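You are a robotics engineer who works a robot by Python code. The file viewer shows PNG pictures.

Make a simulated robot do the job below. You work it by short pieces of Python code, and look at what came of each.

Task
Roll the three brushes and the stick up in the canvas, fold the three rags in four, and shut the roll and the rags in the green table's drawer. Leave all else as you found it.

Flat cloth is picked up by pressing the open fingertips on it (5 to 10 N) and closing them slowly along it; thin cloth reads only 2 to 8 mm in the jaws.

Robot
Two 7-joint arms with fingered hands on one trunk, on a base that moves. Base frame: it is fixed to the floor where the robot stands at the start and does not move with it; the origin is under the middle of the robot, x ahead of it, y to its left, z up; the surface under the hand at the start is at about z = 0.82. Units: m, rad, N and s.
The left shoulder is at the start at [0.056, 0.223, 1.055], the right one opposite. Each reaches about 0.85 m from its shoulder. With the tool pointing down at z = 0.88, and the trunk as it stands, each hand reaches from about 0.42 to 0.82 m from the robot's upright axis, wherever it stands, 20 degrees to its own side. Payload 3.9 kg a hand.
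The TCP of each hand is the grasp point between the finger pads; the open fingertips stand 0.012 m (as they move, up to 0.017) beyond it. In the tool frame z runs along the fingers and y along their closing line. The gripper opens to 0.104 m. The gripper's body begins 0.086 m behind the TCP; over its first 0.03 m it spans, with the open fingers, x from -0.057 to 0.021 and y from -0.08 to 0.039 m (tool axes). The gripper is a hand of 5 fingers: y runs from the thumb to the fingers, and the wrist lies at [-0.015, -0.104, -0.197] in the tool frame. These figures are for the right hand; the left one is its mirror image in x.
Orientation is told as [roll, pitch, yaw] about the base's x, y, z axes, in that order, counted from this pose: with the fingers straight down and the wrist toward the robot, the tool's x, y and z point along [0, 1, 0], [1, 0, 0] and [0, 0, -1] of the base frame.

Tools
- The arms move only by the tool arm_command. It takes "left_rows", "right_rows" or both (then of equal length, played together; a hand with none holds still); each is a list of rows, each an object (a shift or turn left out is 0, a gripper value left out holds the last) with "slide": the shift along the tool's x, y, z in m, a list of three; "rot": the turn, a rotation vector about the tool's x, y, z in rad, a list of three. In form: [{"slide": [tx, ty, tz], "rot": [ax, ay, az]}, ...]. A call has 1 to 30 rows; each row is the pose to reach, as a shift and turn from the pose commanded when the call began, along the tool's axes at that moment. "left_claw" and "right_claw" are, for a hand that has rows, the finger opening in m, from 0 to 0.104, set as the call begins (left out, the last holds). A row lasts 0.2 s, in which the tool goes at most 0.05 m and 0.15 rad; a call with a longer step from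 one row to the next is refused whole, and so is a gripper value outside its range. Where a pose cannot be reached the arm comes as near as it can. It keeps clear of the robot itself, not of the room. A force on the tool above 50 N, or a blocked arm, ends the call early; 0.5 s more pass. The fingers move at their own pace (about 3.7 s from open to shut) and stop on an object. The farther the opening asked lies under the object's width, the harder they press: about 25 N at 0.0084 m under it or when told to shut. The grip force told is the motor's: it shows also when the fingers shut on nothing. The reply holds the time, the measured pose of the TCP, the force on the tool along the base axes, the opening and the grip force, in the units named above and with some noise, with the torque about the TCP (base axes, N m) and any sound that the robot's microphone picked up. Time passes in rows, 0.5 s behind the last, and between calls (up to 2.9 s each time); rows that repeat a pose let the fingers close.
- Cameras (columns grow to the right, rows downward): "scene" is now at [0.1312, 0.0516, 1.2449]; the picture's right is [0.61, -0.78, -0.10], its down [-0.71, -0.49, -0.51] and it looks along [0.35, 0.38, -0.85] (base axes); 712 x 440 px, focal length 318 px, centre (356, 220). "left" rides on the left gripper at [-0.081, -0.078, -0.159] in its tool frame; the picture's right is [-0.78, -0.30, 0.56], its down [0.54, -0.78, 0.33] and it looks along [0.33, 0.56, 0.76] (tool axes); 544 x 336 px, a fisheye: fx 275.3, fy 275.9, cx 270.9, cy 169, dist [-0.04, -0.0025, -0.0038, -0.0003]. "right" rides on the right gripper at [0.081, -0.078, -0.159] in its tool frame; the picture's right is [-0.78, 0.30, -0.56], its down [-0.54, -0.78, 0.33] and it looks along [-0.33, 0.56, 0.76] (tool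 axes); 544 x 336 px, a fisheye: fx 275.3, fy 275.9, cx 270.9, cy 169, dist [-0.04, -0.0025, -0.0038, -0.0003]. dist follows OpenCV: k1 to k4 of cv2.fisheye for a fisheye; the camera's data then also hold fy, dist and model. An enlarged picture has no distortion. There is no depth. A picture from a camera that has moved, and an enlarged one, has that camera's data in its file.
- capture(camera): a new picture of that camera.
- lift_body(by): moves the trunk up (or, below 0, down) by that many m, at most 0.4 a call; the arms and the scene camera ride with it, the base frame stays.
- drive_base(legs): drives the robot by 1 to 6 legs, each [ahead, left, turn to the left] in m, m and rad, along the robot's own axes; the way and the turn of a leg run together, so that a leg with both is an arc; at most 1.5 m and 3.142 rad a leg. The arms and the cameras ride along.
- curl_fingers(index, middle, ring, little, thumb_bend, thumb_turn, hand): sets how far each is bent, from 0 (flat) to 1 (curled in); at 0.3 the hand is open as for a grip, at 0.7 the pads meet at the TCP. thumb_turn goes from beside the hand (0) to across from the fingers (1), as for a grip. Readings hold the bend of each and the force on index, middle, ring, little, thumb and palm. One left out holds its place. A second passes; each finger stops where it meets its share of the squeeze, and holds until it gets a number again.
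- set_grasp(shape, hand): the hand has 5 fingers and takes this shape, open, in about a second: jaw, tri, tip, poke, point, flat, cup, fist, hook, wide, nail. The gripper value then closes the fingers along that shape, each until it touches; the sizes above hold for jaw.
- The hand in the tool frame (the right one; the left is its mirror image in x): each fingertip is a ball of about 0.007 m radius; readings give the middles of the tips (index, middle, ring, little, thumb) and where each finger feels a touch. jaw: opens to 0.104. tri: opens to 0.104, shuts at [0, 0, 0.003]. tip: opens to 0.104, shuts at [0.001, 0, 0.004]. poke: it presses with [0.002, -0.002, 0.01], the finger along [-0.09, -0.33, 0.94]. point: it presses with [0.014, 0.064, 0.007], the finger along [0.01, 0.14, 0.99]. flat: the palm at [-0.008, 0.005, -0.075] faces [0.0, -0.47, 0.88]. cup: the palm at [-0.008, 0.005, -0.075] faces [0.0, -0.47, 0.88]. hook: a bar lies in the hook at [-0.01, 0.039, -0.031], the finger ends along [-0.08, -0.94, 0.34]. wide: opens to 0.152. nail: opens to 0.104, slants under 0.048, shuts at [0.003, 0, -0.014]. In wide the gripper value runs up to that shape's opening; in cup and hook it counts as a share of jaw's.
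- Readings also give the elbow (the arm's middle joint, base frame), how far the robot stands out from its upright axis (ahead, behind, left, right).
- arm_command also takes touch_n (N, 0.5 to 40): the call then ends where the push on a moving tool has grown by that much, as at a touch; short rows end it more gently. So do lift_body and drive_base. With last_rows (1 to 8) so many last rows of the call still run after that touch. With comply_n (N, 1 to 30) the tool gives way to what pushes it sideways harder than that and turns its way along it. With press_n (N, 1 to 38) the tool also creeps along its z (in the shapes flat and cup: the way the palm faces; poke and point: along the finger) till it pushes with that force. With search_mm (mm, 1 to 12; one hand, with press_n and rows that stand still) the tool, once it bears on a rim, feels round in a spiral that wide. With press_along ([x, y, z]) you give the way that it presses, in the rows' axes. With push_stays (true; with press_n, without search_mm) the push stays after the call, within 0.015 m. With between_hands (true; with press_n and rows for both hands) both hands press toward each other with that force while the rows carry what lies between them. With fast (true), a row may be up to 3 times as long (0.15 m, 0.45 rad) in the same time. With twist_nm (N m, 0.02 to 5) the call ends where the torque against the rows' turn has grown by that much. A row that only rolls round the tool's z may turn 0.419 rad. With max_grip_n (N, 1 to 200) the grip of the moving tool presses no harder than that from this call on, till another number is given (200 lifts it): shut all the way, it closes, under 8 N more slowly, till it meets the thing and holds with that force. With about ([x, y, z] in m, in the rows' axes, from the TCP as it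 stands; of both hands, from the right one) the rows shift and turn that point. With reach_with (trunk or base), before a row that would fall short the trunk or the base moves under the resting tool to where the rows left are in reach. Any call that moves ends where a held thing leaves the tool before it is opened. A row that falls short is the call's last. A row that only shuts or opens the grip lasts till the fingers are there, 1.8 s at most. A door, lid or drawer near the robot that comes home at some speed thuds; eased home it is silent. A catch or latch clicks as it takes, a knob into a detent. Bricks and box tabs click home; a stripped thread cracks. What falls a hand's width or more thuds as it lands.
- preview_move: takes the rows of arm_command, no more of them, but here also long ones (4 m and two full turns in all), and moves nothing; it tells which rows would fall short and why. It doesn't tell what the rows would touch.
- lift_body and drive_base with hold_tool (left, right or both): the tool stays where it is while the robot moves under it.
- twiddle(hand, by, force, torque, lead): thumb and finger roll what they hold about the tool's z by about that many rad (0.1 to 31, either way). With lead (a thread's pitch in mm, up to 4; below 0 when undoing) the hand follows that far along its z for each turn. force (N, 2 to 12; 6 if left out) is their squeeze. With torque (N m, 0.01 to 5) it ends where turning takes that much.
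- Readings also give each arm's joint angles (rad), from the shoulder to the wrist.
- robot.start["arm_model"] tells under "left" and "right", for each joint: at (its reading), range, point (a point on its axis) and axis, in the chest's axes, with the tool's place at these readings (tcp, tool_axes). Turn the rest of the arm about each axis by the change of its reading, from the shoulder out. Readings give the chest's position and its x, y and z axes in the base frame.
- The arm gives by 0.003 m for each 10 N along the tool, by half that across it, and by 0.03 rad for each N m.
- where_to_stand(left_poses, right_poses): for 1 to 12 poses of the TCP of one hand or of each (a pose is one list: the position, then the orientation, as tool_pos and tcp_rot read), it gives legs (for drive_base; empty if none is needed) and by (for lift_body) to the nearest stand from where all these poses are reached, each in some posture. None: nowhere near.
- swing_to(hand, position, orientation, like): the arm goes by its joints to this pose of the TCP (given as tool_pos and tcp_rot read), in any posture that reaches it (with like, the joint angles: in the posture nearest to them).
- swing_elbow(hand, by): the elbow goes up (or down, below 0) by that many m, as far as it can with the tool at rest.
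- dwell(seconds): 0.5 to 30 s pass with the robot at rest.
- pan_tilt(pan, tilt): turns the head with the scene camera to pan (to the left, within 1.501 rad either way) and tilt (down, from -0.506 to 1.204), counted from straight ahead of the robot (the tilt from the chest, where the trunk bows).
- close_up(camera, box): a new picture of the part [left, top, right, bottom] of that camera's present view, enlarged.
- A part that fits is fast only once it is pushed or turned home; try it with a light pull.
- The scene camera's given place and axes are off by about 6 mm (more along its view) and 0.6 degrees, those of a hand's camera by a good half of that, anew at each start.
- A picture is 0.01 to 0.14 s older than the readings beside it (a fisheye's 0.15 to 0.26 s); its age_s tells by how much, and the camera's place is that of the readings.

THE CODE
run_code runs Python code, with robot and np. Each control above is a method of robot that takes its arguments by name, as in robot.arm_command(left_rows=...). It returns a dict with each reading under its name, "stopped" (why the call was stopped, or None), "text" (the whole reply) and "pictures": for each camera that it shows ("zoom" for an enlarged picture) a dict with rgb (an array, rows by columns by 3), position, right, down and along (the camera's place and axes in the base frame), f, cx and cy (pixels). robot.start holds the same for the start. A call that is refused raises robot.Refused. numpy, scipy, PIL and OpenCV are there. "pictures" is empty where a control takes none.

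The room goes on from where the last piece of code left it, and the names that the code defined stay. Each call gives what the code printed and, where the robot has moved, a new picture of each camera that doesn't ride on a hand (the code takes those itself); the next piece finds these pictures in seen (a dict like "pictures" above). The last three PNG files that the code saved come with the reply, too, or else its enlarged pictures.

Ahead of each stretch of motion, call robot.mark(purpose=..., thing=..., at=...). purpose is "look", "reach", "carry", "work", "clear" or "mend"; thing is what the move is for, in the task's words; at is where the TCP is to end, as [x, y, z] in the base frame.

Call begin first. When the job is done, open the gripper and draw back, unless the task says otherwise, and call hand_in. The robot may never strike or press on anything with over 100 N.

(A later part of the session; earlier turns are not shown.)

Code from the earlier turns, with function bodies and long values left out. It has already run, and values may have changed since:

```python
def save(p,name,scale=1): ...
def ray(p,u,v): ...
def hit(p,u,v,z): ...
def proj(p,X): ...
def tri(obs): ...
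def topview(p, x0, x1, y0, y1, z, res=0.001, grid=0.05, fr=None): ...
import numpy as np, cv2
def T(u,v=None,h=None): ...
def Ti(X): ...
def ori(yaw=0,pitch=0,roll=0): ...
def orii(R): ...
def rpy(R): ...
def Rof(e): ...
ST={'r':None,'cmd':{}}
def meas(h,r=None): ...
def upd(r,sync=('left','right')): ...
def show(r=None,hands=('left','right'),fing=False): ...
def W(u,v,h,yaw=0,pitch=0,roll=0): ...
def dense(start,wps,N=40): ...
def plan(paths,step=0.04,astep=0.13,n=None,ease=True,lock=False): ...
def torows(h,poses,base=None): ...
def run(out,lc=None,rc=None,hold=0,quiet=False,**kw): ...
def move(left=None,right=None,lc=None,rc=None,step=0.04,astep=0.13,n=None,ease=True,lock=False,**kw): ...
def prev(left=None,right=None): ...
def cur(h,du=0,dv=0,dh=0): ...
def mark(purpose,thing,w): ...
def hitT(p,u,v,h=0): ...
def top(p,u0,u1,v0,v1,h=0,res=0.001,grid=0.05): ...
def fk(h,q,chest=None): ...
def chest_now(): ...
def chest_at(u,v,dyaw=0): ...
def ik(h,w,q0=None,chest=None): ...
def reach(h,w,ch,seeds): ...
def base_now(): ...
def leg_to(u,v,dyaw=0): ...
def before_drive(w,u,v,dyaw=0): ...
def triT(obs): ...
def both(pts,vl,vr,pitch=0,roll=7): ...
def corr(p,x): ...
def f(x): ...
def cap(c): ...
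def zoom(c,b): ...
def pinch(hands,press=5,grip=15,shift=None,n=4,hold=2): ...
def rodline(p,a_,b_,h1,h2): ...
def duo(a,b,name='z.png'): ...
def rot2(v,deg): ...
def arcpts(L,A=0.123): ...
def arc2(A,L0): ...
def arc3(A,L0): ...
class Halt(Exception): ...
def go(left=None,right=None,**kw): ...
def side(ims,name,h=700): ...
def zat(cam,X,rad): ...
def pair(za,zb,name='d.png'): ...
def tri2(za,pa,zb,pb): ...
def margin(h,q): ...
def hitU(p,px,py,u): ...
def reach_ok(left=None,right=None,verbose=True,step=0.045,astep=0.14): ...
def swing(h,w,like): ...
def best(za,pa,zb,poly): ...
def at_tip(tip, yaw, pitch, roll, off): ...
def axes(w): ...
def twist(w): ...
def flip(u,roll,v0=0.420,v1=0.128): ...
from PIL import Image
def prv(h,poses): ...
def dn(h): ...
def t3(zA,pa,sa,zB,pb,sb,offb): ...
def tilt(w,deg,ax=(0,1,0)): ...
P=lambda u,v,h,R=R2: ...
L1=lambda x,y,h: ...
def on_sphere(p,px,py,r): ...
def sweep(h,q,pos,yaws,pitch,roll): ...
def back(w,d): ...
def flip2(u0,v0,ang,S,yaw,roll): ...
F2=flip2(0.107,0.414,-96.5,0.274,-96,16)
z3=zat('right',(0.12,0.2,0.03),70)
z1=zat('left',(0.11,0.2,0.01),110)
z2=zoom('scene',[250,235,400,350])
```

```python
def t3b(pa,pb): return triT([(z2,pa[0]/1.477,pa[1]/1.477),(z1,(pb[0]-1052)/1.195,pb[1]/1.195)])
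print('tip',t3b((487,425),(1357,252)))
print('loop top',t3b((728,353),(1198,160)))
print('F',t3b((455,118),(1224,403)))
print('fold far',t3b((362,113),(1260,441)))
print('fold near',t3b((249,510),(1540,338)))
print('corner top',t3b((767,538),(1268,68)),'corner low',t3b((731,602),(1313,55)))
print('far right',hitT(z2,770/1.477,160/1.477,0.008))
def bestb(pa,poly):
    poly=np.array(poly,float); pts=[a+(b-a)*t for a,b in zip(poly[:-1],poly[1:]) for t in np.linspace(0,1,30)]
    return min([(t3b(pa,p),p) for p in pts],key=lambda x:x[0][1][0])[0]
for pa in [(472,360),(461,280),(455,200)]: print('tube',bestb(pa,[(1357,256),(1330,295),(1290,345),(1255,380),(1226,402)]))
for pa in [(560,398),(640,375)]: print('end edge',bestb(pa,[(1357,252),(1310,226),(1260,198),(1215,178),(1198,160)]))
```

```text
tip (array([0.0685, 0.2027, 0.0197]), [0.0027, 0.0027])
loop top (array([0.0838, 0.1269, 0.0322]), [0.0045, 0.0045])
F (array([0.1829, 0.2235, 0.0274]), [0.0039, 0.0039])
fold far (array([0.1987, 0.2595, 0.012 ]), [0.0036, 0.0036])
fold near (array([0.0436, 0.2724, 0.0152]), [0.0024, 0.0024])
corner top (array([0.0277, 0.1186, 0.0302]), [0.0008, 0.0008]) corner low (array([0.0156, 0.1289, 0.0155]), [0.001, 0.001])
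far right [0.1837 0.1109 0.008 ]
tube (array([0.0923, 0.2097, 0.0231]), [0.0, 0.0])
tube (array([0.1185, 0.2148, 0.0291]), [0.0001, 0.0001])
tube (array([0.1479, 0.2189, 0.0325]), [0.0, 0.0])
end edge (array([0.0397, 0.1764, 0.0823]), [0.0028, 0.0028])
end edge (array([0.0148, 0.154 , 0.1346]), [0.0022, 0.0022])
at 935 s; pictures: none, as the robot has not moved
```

```python
SO=(-55,-28,0); offT=(0,-0.043,0.003)
print(hitT(z2,487/1.477,425/1.477,0.016), hitT(z2,472/1.477,360/1.477,0.02))
s0=at_tip((0.084,0.228,0.019),*SO,offT)
sw=[at_tip(x,*SO,offT) for x in [(0.098,0.203,0.018),(0.122,0.175,0.020),(0.150,0.145,0.021),(0.180,0.117,0.021),(0.205,0.095,0.028)]]
print(prv('left',[W(0.10,0.16,0.10,-75,3,6),at_tip((0.084,0.228,0.05),*SO,offT),s0]+sw).split('\n')[0])
mark('mend','pink rag',sw[-1])
go(left=[W(0.095,0.15,0.105,-78,6,7),at_tip((0.084,0.226,0.052),*SO,offT),s0],lc=0.07,step=0.03)
show(hands=['left'],fing=True)
z1=zat('left',(0.10,0.2,0.01),100); z2=zoom('scene',[250,235,400,350]); side([z2['rgb'],z1['rgb']],'a.png',h=650)
```

```text
[0.0736 0.2042 0.016 ] [0.0943 0.2101 0.02  ]
every row is in reach
left uvh [0.1039 0.1987 0.0419] ypr [-55.1 -27.7   0.2] F [-0.2  1.4  0.9] w 0.0681 gf 0.1 ff [0.0, 0.0, 0.0, 0.0, 0.0, 0.2] q [ 0.74  0.84 -0.97  2.09  0.88 -0.59  0.14]
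  > left joints allow a turn about the tool's z of: [4.712, -1.92]
left uvh [0.1039 0.1987 0.0419] ypr [-55.1 -27.7   0.2] F [-0.2  1.4  0.9] w 0.0681 gf 0.1 ff [0.0, 0.0, 0.0, 0.0, 0.0, 0.2] q [ 0.74  0.84 -0.97  2.09  0.88 -0.59  0.14]
  tips [[0.1204, 0.1627, 0.058], [0.1355, 0.1731, 0.0583], [0.1472, 0.183, 0.0605], [0.1574, 0.1968, 0.0739], [0.0833, 0.2289, 0.0189]] bend [0.43, 0.43, 0.43, 0.43, 0.44, 0.99]
  > left joints allow a turn about the tool's z of: [4.712, -1.92]
[(1052, 1.477), (650, 1.195)]
at 938 s; pictures: scene, a.png
```

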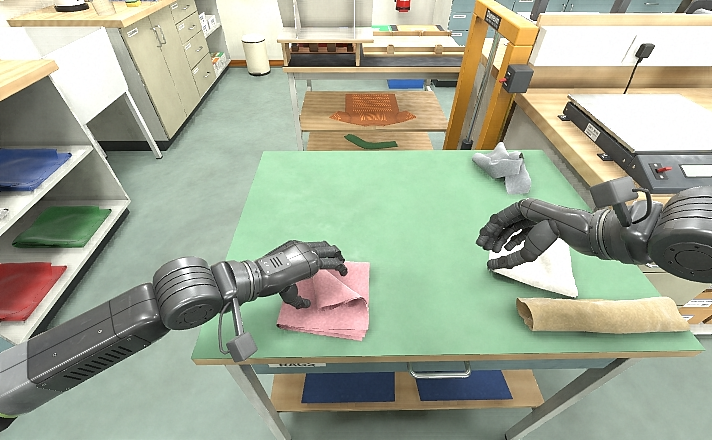

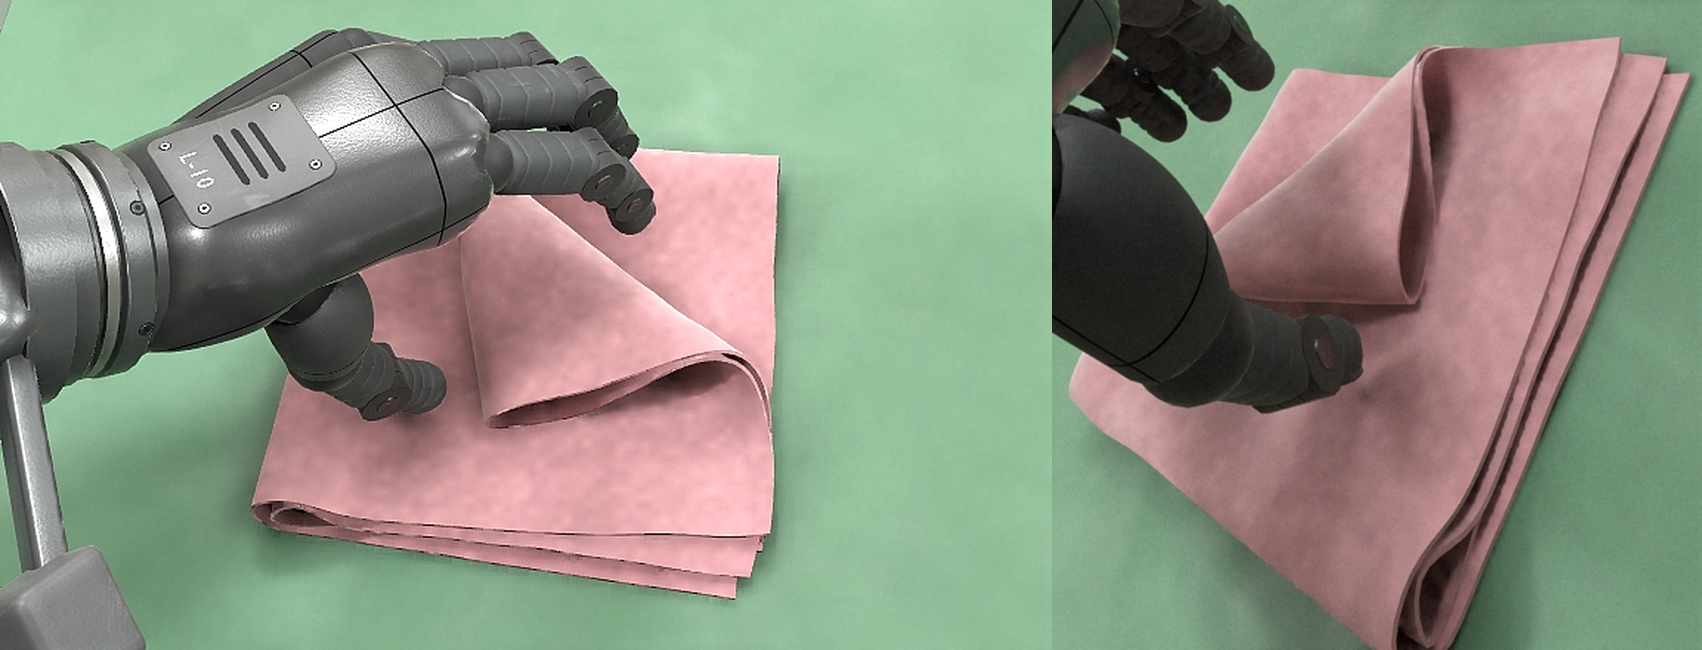

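```python
sw=[at_tip(x,*SO,offT) for x in [(0.095,0.207,0.0172),(0.115,0.183,0.018),(0.138,0.158,0.021)]]
go(left=sw,step=0.012)
z1=zat('left',(0.14,0.16,0.01),100); z2=zoom('scene',[260,225,410,350]); z3=zat('right',(0.14,0.16,0.02),55); side([z2['rgb'],z1['rgb']],'a.png',h=650); save(z3,'b.png',1.2)
```

```text
left uvh [0.1587 0.1273 0.044 ] ypr [-54.9 -28.   -0.1] F [-0.6  1.   0.3] w 0.0681 gf 0.1 ff [0.0, 0.0, 0.1, 0.0, 0.1, 0.0] q [ 0.86  0.57 -1.01  1.85  0.84 -0.66  0.13]
  > left joints allow a turn about the tool's z of: [3.316, -1.745]
[(1052, 1.477), (650, 1.195)]
at 940 s; pictures: scene, a.png, b.png
```

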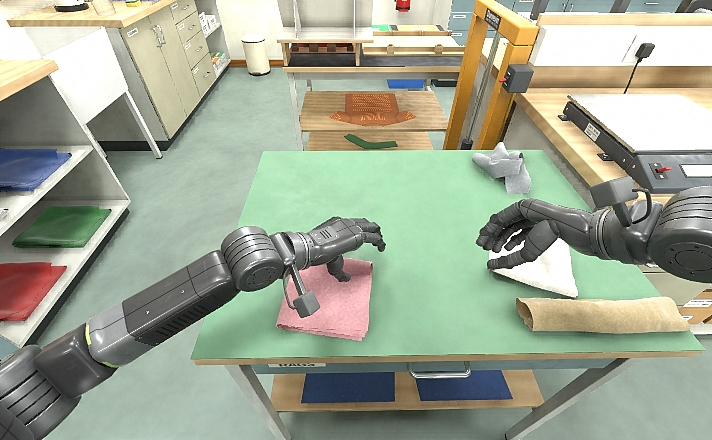

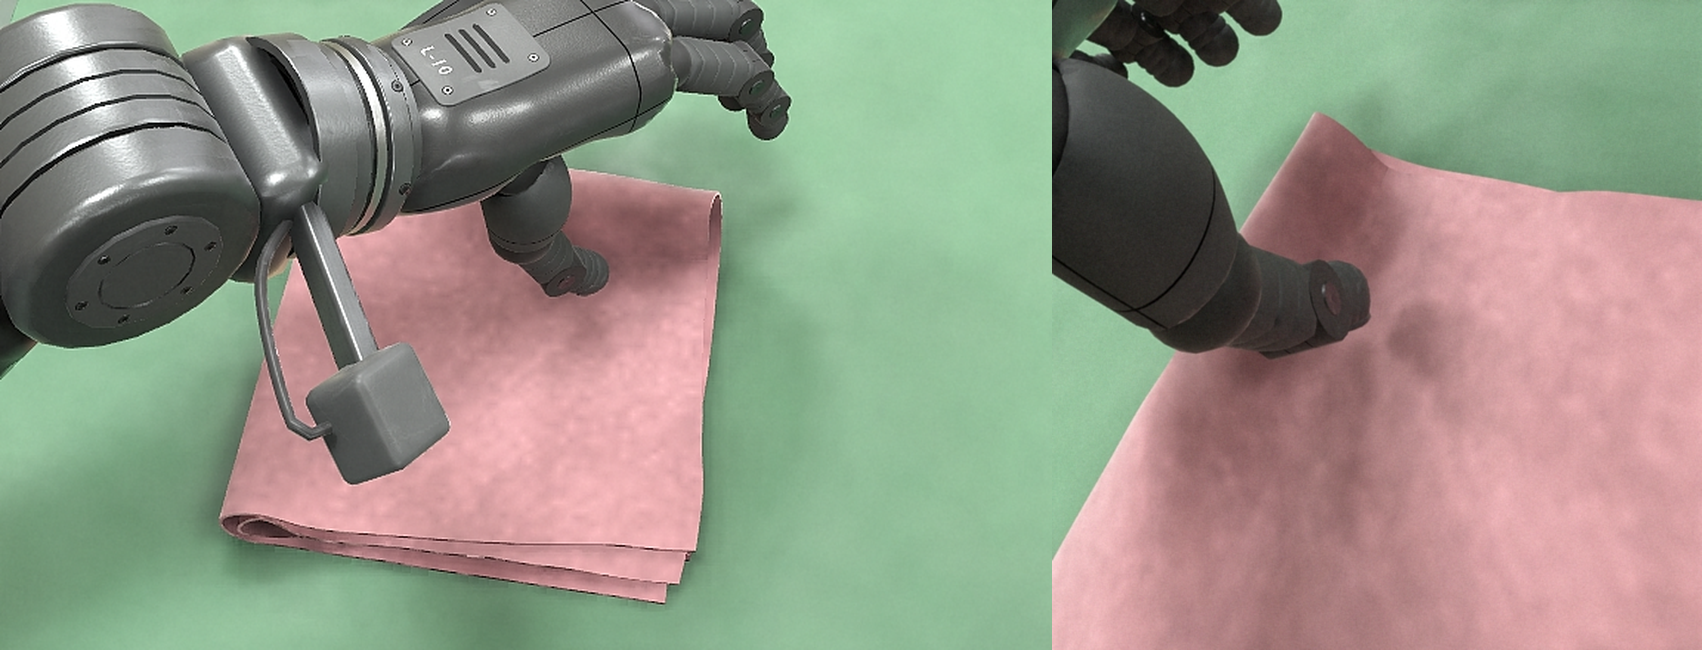

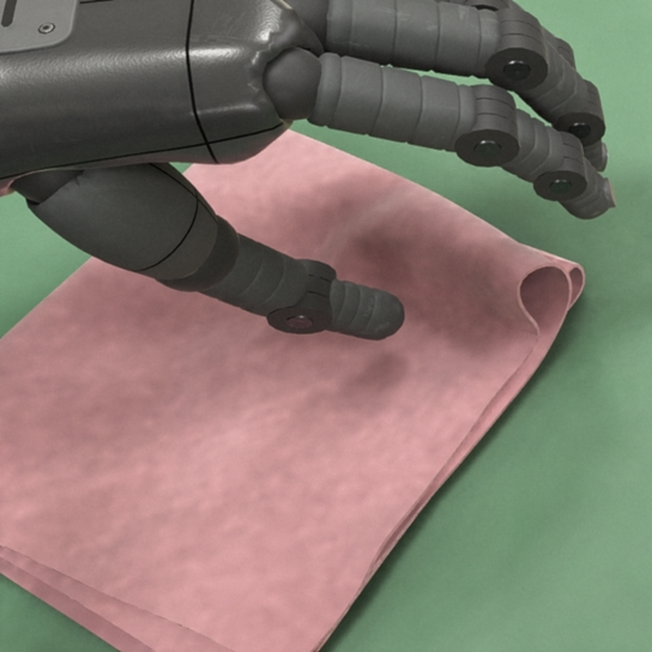

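```python
for y0,y1,v1 in [(-97,0,-0.035),(-105,-8,-0.035),(-110,-15,-0.035)]:
    Ls=[W(0.125,0.18,0.06,(y0-55)/2,-12,0),W(0.115,0.19,0.016,y0,0,0),W(0.122,0.11,0.014,y0+0.45*(y1-y0),0,0),W(0.12,0.03,0.014,y0+0.88*(y1-y0),0,0),W(0.112,v1,0.014,y1,0,0)]
    print(y0,y1,prv('left',Ls).split('\n')[0][:200])
```

```text
-97 0 every row is in reach
-105 -8 every row is in reach
-110 -15 every row is in reach
at 940 s; pictures: scene
```

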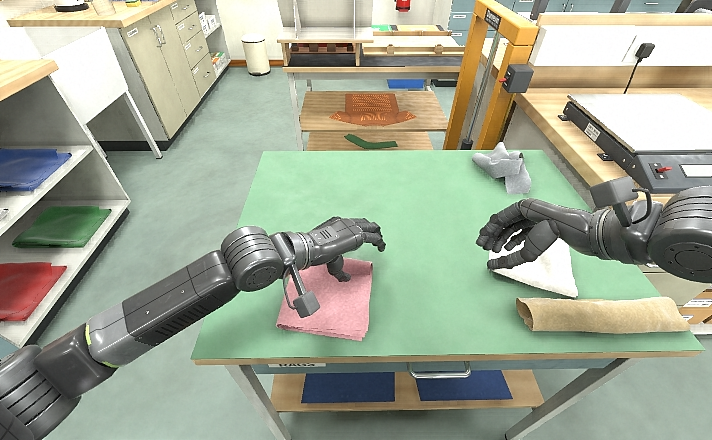

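```python
mark('reach','pink rag',W(0.112,0.19,0.016))
go(left=[W(0.145,0.15,0.062,-68,-18,0),W(0.116,0.188,0.045,-95,-3,0),W(0.110,0.191,0.019,-102,0,0)],
   right=[W(0.16,-0.12,0.15,0,-3,22),W(0.26,-0.20,0.13,-5,-10,8),W(0.33,-0.24,0.10,-10,-15,0)],lc=0.085,rc=0.03,lock=True,step=0.03)
mark('carry','pink rag',W(0.11,-0.035,0.015))
move(left=[cur('left',0,0,-0.004)],n=1,hold=3,press_n=5)
show(hands=['left'],fing=True)
hh=Ti(ST['cmd']['left'][0])[2]; print(hh)
go(left=[W(0.122,0.12,hh,-60,0,0),W(0.122,0.04,hh,-14,0,0),W(0.115,0.0,hh,-3,0,0)],step=0.022,astep=0.09,press_n=5)
z1=cap('left'); save(z1,'a.png',1.6)
```

```text
left uvh [0.1105 0.1905 0.0189] ypr [-102.    -0.3    0.2] F [-0.5  0.7  0.3] w 0.0829 gf 0.0 ff [0.0, 0.0, 0.0, 0.0, 0.1, 0.0] q [ 1.19  0.54 -1.2   1.57  1.67 -1.25 -0.88]
right uvh [ 0.3296 -0.2402  0.0999] ypr [-10.1 -15.    0.4] F [-0.3 -0.5 -0.4] w 0.0307 gf 0.0 ff [0.1, 0.0, 0.0, 0.0, 0.1, 0.0] q [ 1.89  0.88 -2.13  1.34 -2.14  0.58 -2.06]
  > left joints allow a turn about the tool's z of: [2.269, -3.491]
  > right joints allow a turn about the tool's z of: [1.745, -0.175]
left uvh [0.1106 0.1902 0.0138] ypr [-102.    -0.7    0.4] F [0.  1.7 6.1] w 0.0832 gf 0.2 ff [0.0, 0.0, 0.0, 0.1, 0.1, 0.1] q [ 1.18  0.54 -1.2   1.57  1.66 -1.24 -0.9 ]
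  > left joints allow a turn about the tool's z of: [2.269, -3.491]
left uvh [0.1106 0.1902 0.0138] ypr [-102.    -0.7    0.4] F [0.  1.7 6.1] w 0.0832 gf 0.2 ff [0.0, 0.0, 0.0, 0.1, 0.1, 0.1] q [ 1.18  0.54 -1.2   1.57  1.66 -1.24 -0.9 ]
  tips [[0.0953, 0.1435, 0.0101], [0.1107, 0.1395, 0.0116], [0.1264, 0.1353, 0.0137], [0.1423, 0.1338, 0.0295], [0.1211, 0.2405, 0.0101]] bend [0.37, 0.38, 0.37, 0.38, 0.38, 0.98]
  > left joints allow a turn about the tool's z of: [2.269, -3.491]
0.011966811591338278
left uvh [0.1161 0.0013 0.0145] ypr [-2.9  0.   0.4] F [-0.3  1.9  5.3] w 0.0658 gf 0.4 ff [0.0, 0.0, 0.0, 0.0, 0.0, 0.1] q [ 1.09 -0.13 -1.29  1.49  0.33 -1.69  1.29]
  > left joints allow a turn about the tool's z of: [2.443, -0.698]
at 949 s; pictures: scene, a.png
```

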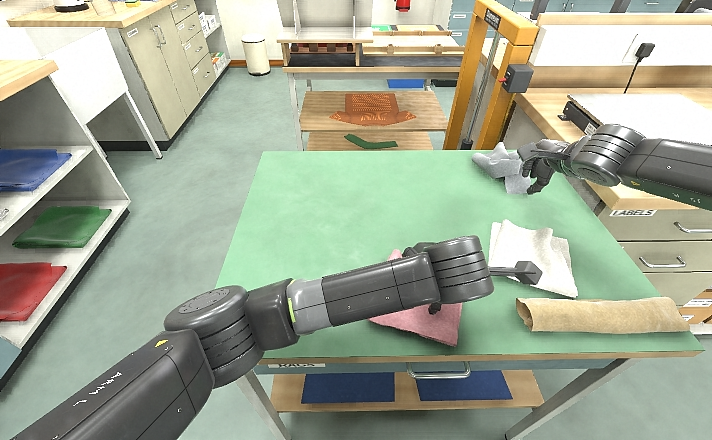

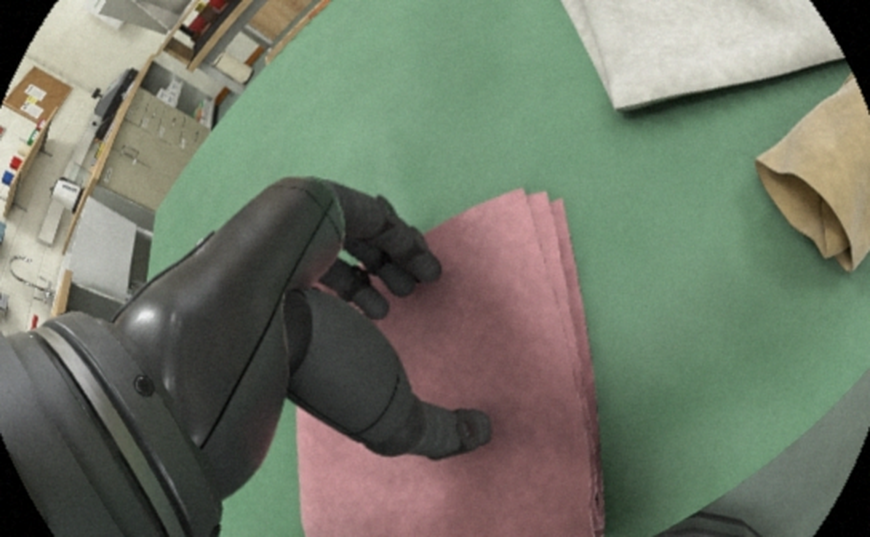

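```python
hh=Ti(ST['cmd']['left'][0])[2]
for y1 in (16,10,4):
    if reach_ok(left=[W(0.110,-0.035,hh,y1,0,0)]): break
print(y1)
go(left=[W(0.110,-0.035,hh,y1,0,0)],step=0.015,astep=0.08,press_n=4)
mark('clear','pink rag',W(0.17,0.50,0.11))
move(left=[cur('left',0,0,0.022)],n=1,quiet=True)
go(left=[W(0.12,0.03,0.09,0,-3,0),W(0.15,0.28,0.15,-30,-15,0),W(0.17,0.54,0.11,-60,-30,0)],lc=0.045,step=0.045)
z2=zoom('scene',[460,125,550,205]); z1=zat('right',(0.50,-0.27,0.01),75); side([z2['rgb'],z1['rgb']],'a.png',h=650)
p=cap('scene'); Image.fromarray(top(p,-0.02,0.64,-0.46,0.12,0.003,0.0008)).save('b.png')
```

```text
16
left uvh [ 0.1095 -0.0349  0.0148] ypr [15.8  0.1  0.3] F [0.7 2.6 3.7] w 0.0645 gf 0.7 ff [0.0, 0.1, 0.1, 0.1, 0.1, 0.1] q [ 1.09 -0.35 -1.27  1.23  0.22 -1.84  1.52]
  > left joints allow a turn about the tool's z of: [2.618, 0.0]
left uvh [0.1672 0.5405 0.1104] ypr [-59.5 -30.2  -0. ] F [0.1 1.2 0.6] w 0.0447 gf 0.0 ff [0.0, 0.0, 0.0, 0.0, 0.1, 0.0] q [ 0.84  1.26 -0.75  1.32  2.48 -1.1  -1.38]
  > left joints allow a turn about the tool's z of: [1.92, -0.698]
[(1052, 1.477), (650, 1.195)]
at 956 s; pictures: scene, a.png, b.png
```

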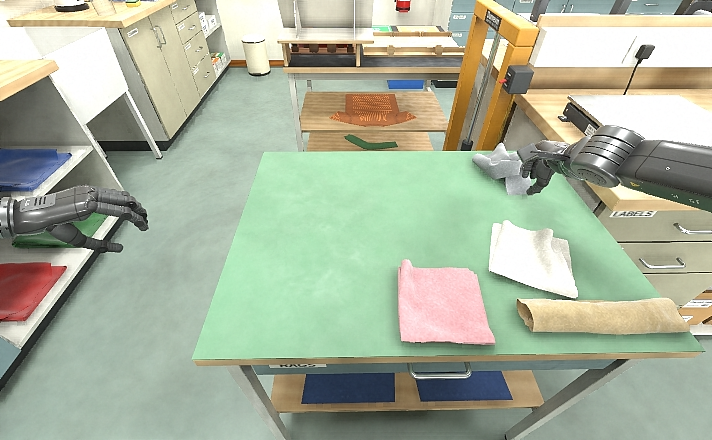

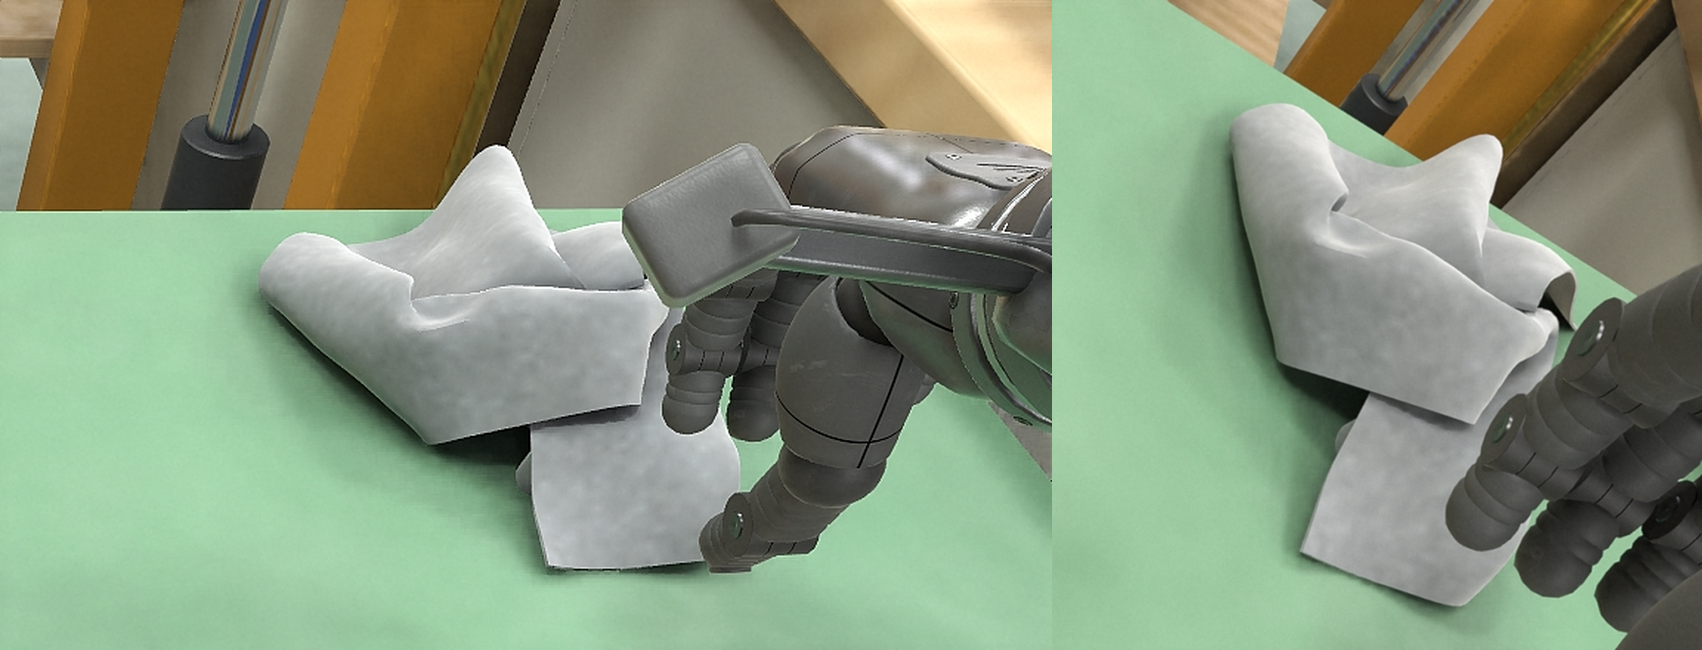

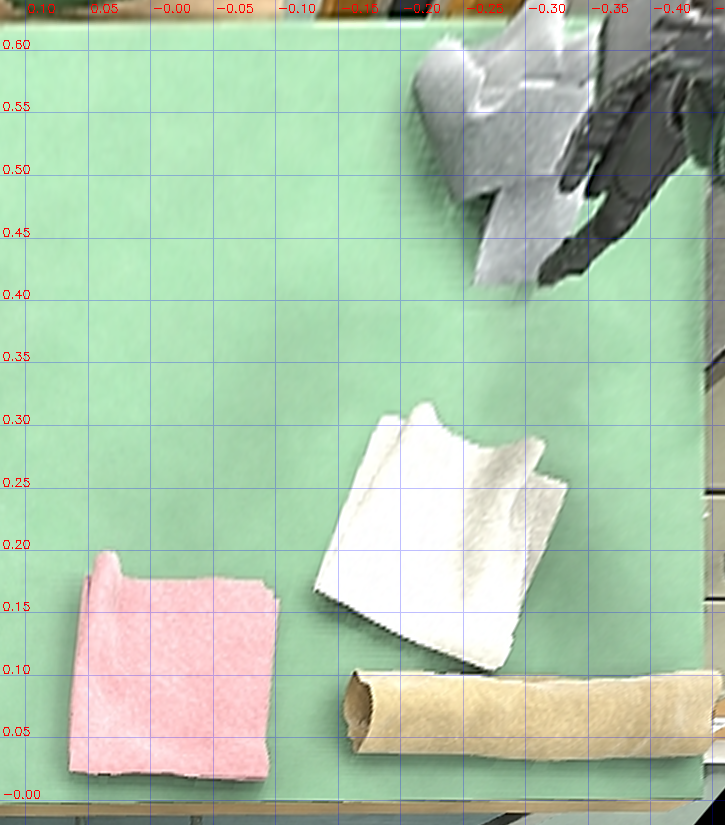

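```python
for nm,px in [('tip',(1300,552)),('fold',(1463,606)),('left edge',(1368,395))]:
    print(nm,np.round(hitT(z1,(px[0]-1052)/1.195,px[1]/1.195,0.004),4))
print(triT([(z2,548/1.477,566/1.477),(z1,(1300-1052)/1.195,552/1.195)]))
offC=(0,-0.007,0.004)
for pitch in (-15,-22):
    Rd=[at_tip((0.428,-0.28,0.009),-15,pitch,0,offC),at_tip((0.405,-0.18,0.009),-8,pitch,0,offC),at_tip((0.34,-0.02,0.009),2,pitch,0,offC),at_tip((0.22,0.15,0.009),14,pitch,0,offC),at_tip((0.155,0.28,0.009),22,pitch,0,offC),at_tip((0.14,0.398,0.009),28,pitch,0,offC)]
    print(pitch,prv('right',Rd).split('\n')[0][:250])
```

```text
tip [ 0.4071 -0.2508  0.004 ]
fold [ 0.4117 -0.3077  0.004 ]
left edge [ 0.4771 -0.2673  0.004 ]
(array([ 0.397 , -0.2467,  0.0157]), [0.0019, 0.0019])
-15 right hand would fall short: row 1 (row 1: joint 7 at its end (1 is at the shoulder); short by 0.011 m and 0.0 rad; another posture of the arm reaches the last pose; with reach_with the robot looks for a place from which the rows are in reach)
-22 every row is in reach
at 956 s; pictures: scene
```

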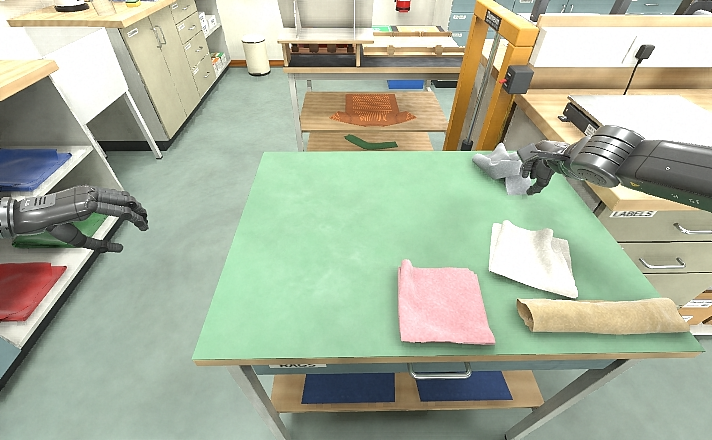

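```python
PG=-22
g0=at_tip((0.426,-0.277,0.012),-15,PG,0,offC)
mark('reach','grey rag',g0)
go(right=[at_tip((0.40,-0.268,0.055),-13,-20,0,offC),at_tip((0.426,-0.277,0.022),-15,PG,0,offC)],rc=0.0,max_grip_n=8,step=0.018,hold=2)
show(hands=['right'],fing=True)
z1=zat('right',(0.43,-0.277,0.0),70); z2=zoom('scene',[475,140,565,210]); side([z2['rgb'],z1['rgb']],'a.png',h=600)
```

```text
right uvh [ 0.4309 -0.2787  0.0289] ypr [-15.  -22.1  -0.5] F [-0.5 -0.7 -0.2] w 0.0 gf 7.9 ff [0.0, 0.1, 0.0, 0.1, 0.0, 0.0] q [ 1.53  0.49 -2.06  0.5  -1.84  0.27 -2.34]
  > right joints allow a turn about the tool's z of: [0.0, 0.0]
right uvh [ 0.4309 -0.2787  0.0289] ypr [-15.  -22.1  -0.5] F [-0.5 -0.7 -0.2] w 0.0 gf 7.9 ff [0.0, 0.1, 0.0, 0.1, 0.0, 0.0] q [ 1.53  0.49 -2.06  0.5  -1.84  0.27 -2.34]
  tips [[0.4357, -0.2733, 0.0254], [0.4308, -0.2893, 0.0251], [0.4244, -0.3059, 0.0292], [0.4162, -0.3189, 0.0413], [0.4264, -0.2786, 0.0244]] bend [0.7, 0.71, 0.72, 0.72, 0.7, 1.0]
  > right joints allow a turn about the tool's z of: [0.0, 0.0]
[(971, 1.364), (600, 1.103)]
at 959 s; pictures: scene, a.png
```

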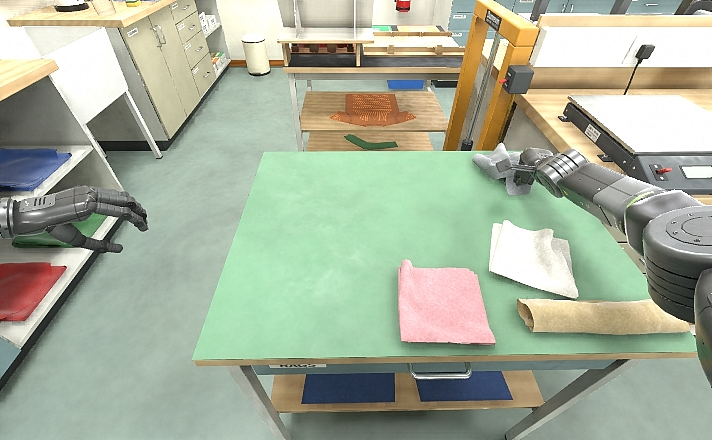

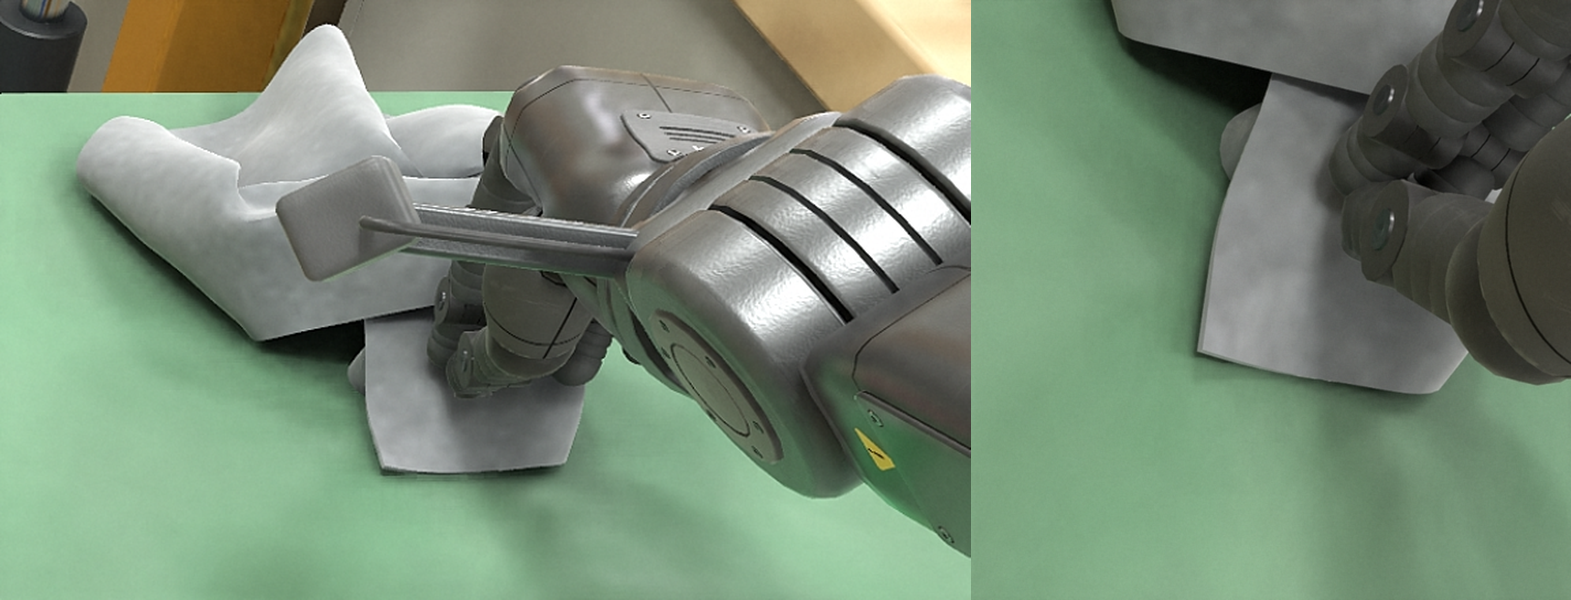

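```python
for ye in (5,12,20,28):
    t=prv('right',[W(0.41,-0.18,0.0135,-12,PG,0),W(0.35,-0.02,0.0135,-8,PG,0),W(0.23,0.15,0.0135,ye/3,PG,0),W(0.165,0.28,0.0135,ye*0.7,PG,0),W(0.145,0.398,0.0135,ye,PG,0)]).split('\n')[0]
    print(ye,t[:120])
    if t.startswith('every'): break
assert t.startswith('every')
move(right=[W(0.429,-0.277,0.0145,-15,PG,0)],n=2,quiet=True)
move(right=[cur('right',0,0,-0.0001)],n=1,hold=3,press_n=5,press_along=dn('right'))
hh=Ti(ST['cmd']['right'][0])[2]; print(hh)
mark('carry','grey rag',W(0.145,0.398,0.0135))
go(right=[W(0.41,-0.18,hh,-12,PG,0),W(0.35,-0.02,hh,-8,PG,0),W(0.23,0.15,hh,ye/3,PG,0),W(0.17,0.27,hh,ye*0.7,PG,0)],step=0.028,press_n=5,press_along=dn('right'))
z1=zat('right',(0.17,0.27,0.0),90); z2=zat('left',(0.2,0.22,0.0),60); side([z1['rgb'],z2['rgb']],'a.png',h=600)
```

```text
5 every row is in reach
right uvh [ 0.4287 -0.2769  0.0137] ypr [-15.1 -22.    0. ] F [ 0.3 -0.7  4.5] w 0.0 gf 7.9 ff [0.0, 0.0, 0.0, 0.0, 0.0, 0.1] q [ 1.49  0.48 -2.05  0.46 -1.83  0.24 -2.35]
  > right joints allow a turn about the tool's z of: [0.0, 0.0]
0.012470028295225477
right uvh [0.1679 0.2685 0.0125] ypr [  3.4 -22.1   0.1] F [ 0.2 -2.5  5.7] w 0.0 gf 7.8 ff [0.1, 0.0, 0.0, 0.0, 0.1, 0.0] q [ 1.48 -0.02 -1.88  1.6  -2.81  1.44 -1.29]
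  > right joints allow a turn about the tool's z of: [1.396, -1.571]
[(600, 1.103), (600, 1.103)]
at 967 s; pictures: scene, a.png
```

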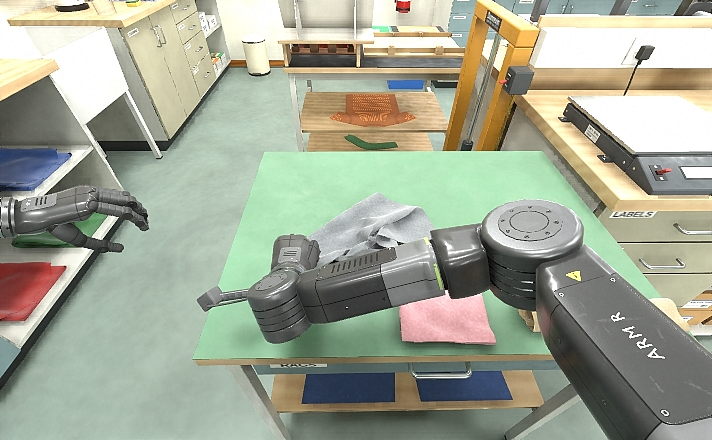

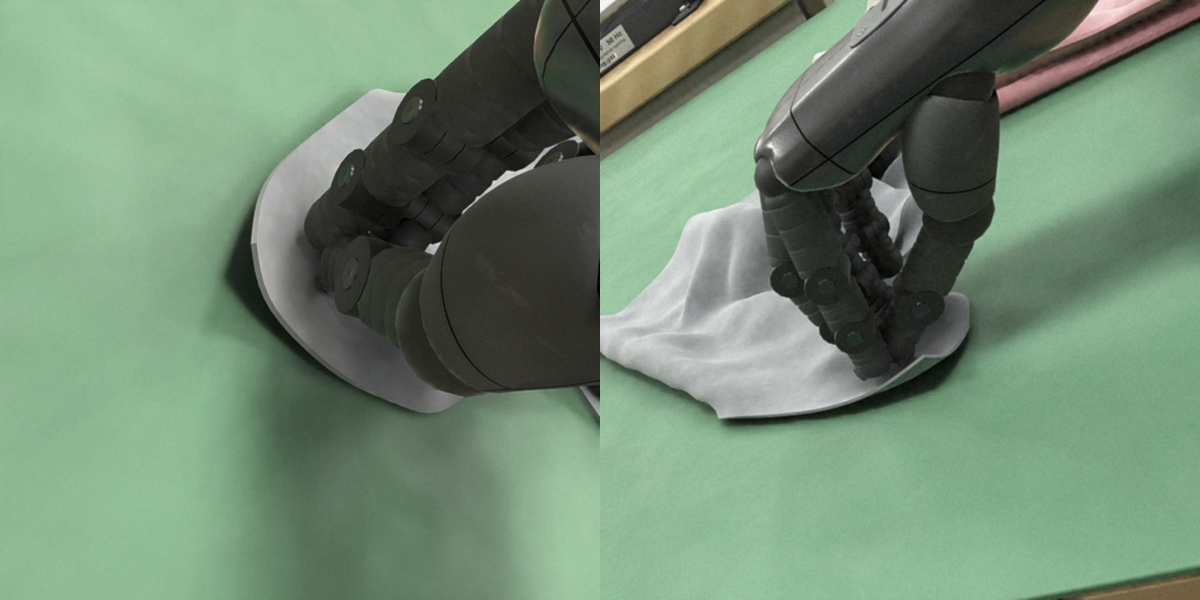

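```python
print(triT([(z1,251/1.103,242/1.103),(z2,322/1.103,356/1.103)]))
show(hands=['right'],fing=True)
```

```text
(array([0.1445, 0.2962, 0.0219]), [0.0011, 0.0011])
right uvh [0.1679 0.2685 0.0125] ypr [  3.4 -22.1   0.1] F [ 0.2 -2.5  5.7] w 0.0 gf 7.8 ff [0.1, 0.0, 0.0, 0.0, 0.1, 0.0] q [ 1.48 -0.02 -1.88  1.6  -2.81  1.44 -1.29]
  tips [[0.1715, 0.2747, 0.01], [0.1719, 0.2579, 0.0094], [0.1705, 0.2406, 0.0126], [0.1669, 0.2255, 0.0244], [0.1653, 0.2661, 0.009]] bend [0.7, 0.71, 0.72, 0.72, 0.72, 1.0]
  > right joints allow a turn about the tool's z of: [1.396, -1.571]
at 967 s; pictures: none, as the robot has not moved
```

```python
hh=Ti(ST['cmd']['right'][0])[2]
go(right=[W(0.158,0.399,hh,4,PG,0)],step=0.022,press_n=4,press_along=dn('right'))
move(right=[cur('right',0,-0.003,0.025)],n=1,quiet=True)
CO=(-75,-46,6)
mark('reach','grey rag',W(0.138,0.4155,0.008))
Rw=[W(0.16,0.30,0.10,0,-15,15),W(0.165,0.13,0.15,-8,-3,45),W(0.17,0.03,0.18,-10,0,55)]
Lw=[W(0.165,0.54,0.09,-64,-35,2),W(0.145,0.49,0.04,-72,-43,5),W(0.132,0.448,0.008,*CO)]
go(left=Lw,right=Rw,lock=True,rc=0.03,lc=0.045,step=0.035)
z1=zat('left',(0.14,0.42,0.0),75); z2=zat('scene',(0.14,0.41,0.0),45); side([z1['rgb'],z2['rgb']],'a.png',h=600)
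```

```text
right uvh [0.1571 0.3982 0.0128] ypr [  4.1 -22.1  -0.1] F [-0.4 -1.7  3.7] w 0.0 gf 7.6 ff [0.1, 0.0, 0.1, 0.0, 0.0, 0.0] q [ 1.42 -0.42 -1.87  1.12 -2.74  1.38 -1.37]
  > right joints allow a turn about the tool's z of: [0.0, -1.222]
left uvh [0.131  0.4483 0.0073] ypr [-75.2 -46.    5.9] F [-0.2  1.   0.2] w 0.0447 gf 0.1 ff [0.0, 0.0, 0.1, 0.0, 0.0, 0.1] q [ 0.4   0.94 -0.4   1.28  2.5  -1.22 -1.77]
right uvh [0.1711 0.0299 0.1796] ypr [-9.7  0.1 55.2] F [-0.3 -0.7 -0.7] w 0.0304 gf 0.0 ff [0.0, 0.0, 0.1, 0.0, 0.1, 0.0] q [ 1.27  1.08 -1.22  2.05 -2.13  0.63 -1.5 ]
  > left joints allow a turn about the tool's z of: [1.745, -1.222]
  > right joints allow a turn about the tool's z of: [6.283, -0.349]
[(600, 1.103), (971, 1.364)]
at 972 s; pictures: scene, a.png
```

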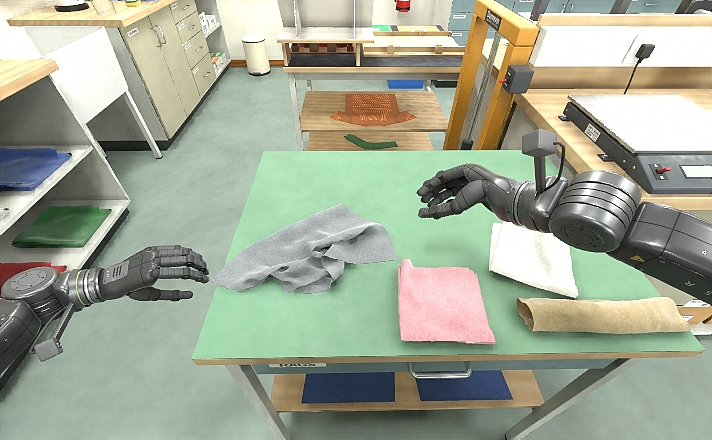

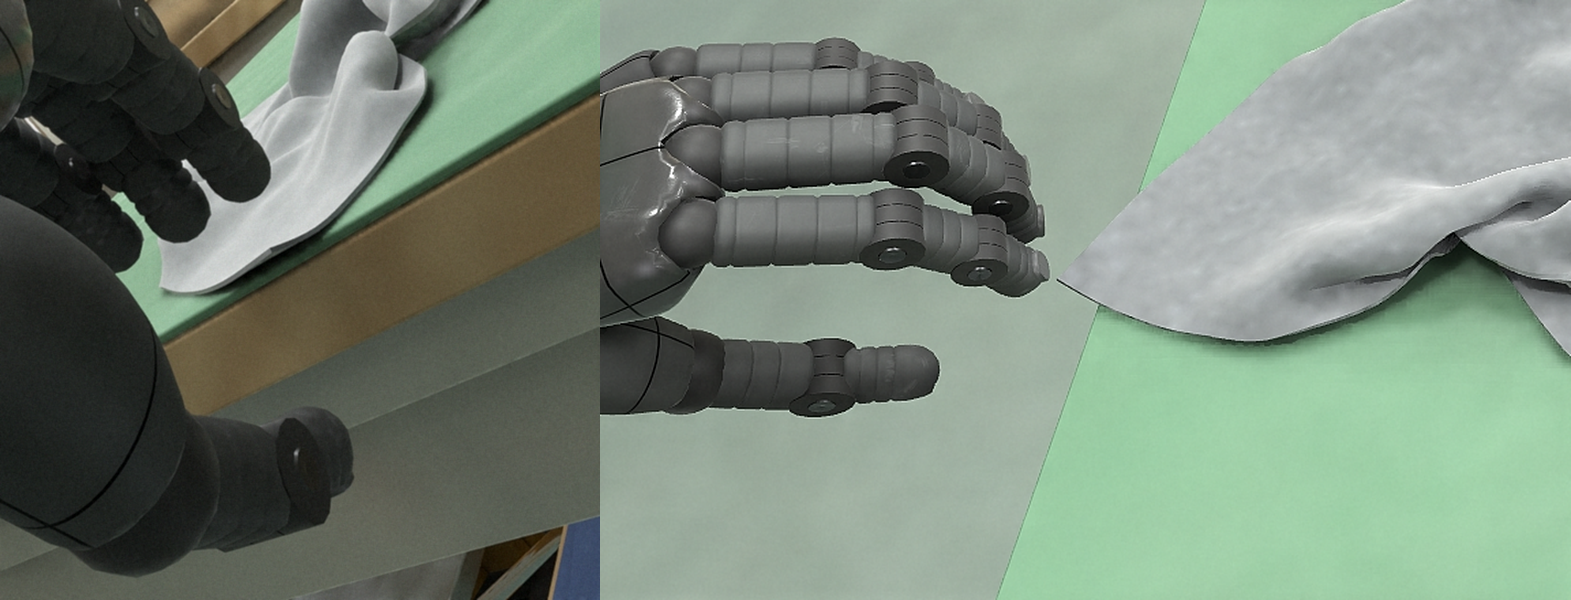

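```python
print(triT([(z1,161/1.103,289/1.103),(z2,(1057-600)/1.364,279/1.364)]))
for px in [(1140,192),(1103,307),(1200,336),(1260,92)]: print(np.round(hitT(z2,(px[0]-600)/1.364,px[1]/1.364,0.003),4))
p=cap('scene'); Image.fromarray(top(p,0.05,0.40,0.02,0.46,0.004,0.0005)).save('b.png')
```

```text
(array([0.1533, 0.4262, 0.0092]), [0.0122, 0.0122])
[0.1764 0.4045 0.003 ]
[0.1352 0.4033 0.003 ]
[0.1253 0.3731 0.003 ]
[0.2156 0.3782 0.003 ]
at 972 s; pictures: b.png
```

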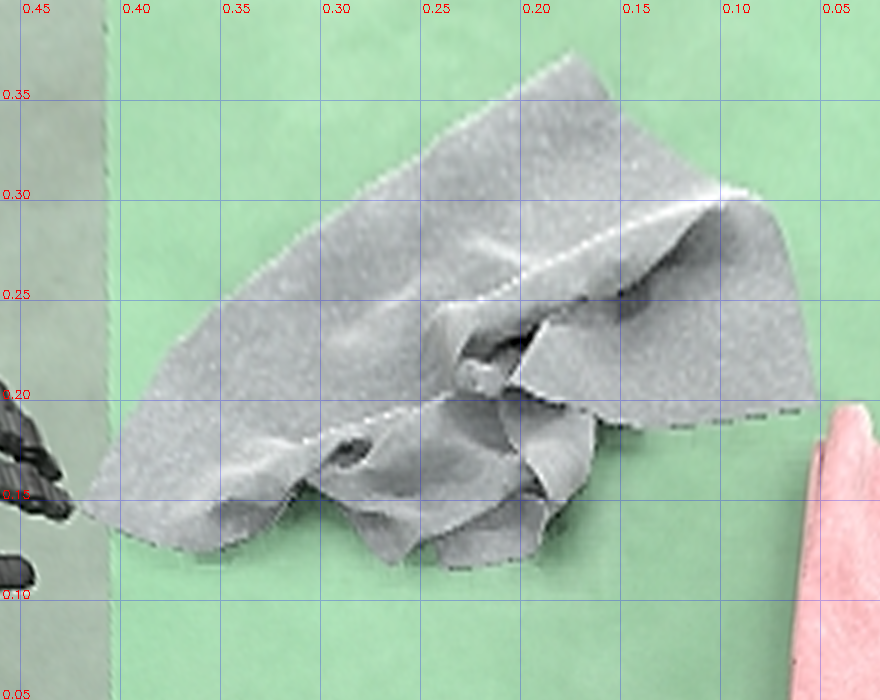

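```python
offM=(0.002,0.0295,0.0035)
go(left=[at_tip((0.148,0.408,0.022),*CO,offM),at_tip((0.152,0.396,0.0095),*CO,offM)],step=0.012,quiet=True)
mark('work','grey rag',W(0.146,0.4155,0.008))
move(left=[cur('left',0,0.0001,0)],n=1,hold=2,press_n=3,press_along=dn('left'),quiet=True)
move(left=[cur('left',-0.002,0.010,0)],n=3,hold=1,press_n=3,press_along=dn('left'))
z1=zat('left',(0.145,0.42,0.0),70); z2=zat('scene',(0.145,0.41,0.0),35); side([z1['rgb'],z2['rgb']],'a.png',h=600)
```

```text
left uvh [ 0.142   0.4268 -0.0111] ypr [-75.2 -46.3   6.5] F [0.4 0.1 3.5] w 0.0455 gf 0.0 ff [0.0, 0.1, 0.1, 0.0, 0.0, 0.0] q [ 0.42  0.87 -0.41  1.25  2.45 -1.19 -1.78]
  > left joints allow a turn about the tool's z of: [1.745, -1.396]
[(600, 1.103), (971, 1.364)]
at 976 s; pictures: scene, a.png
```

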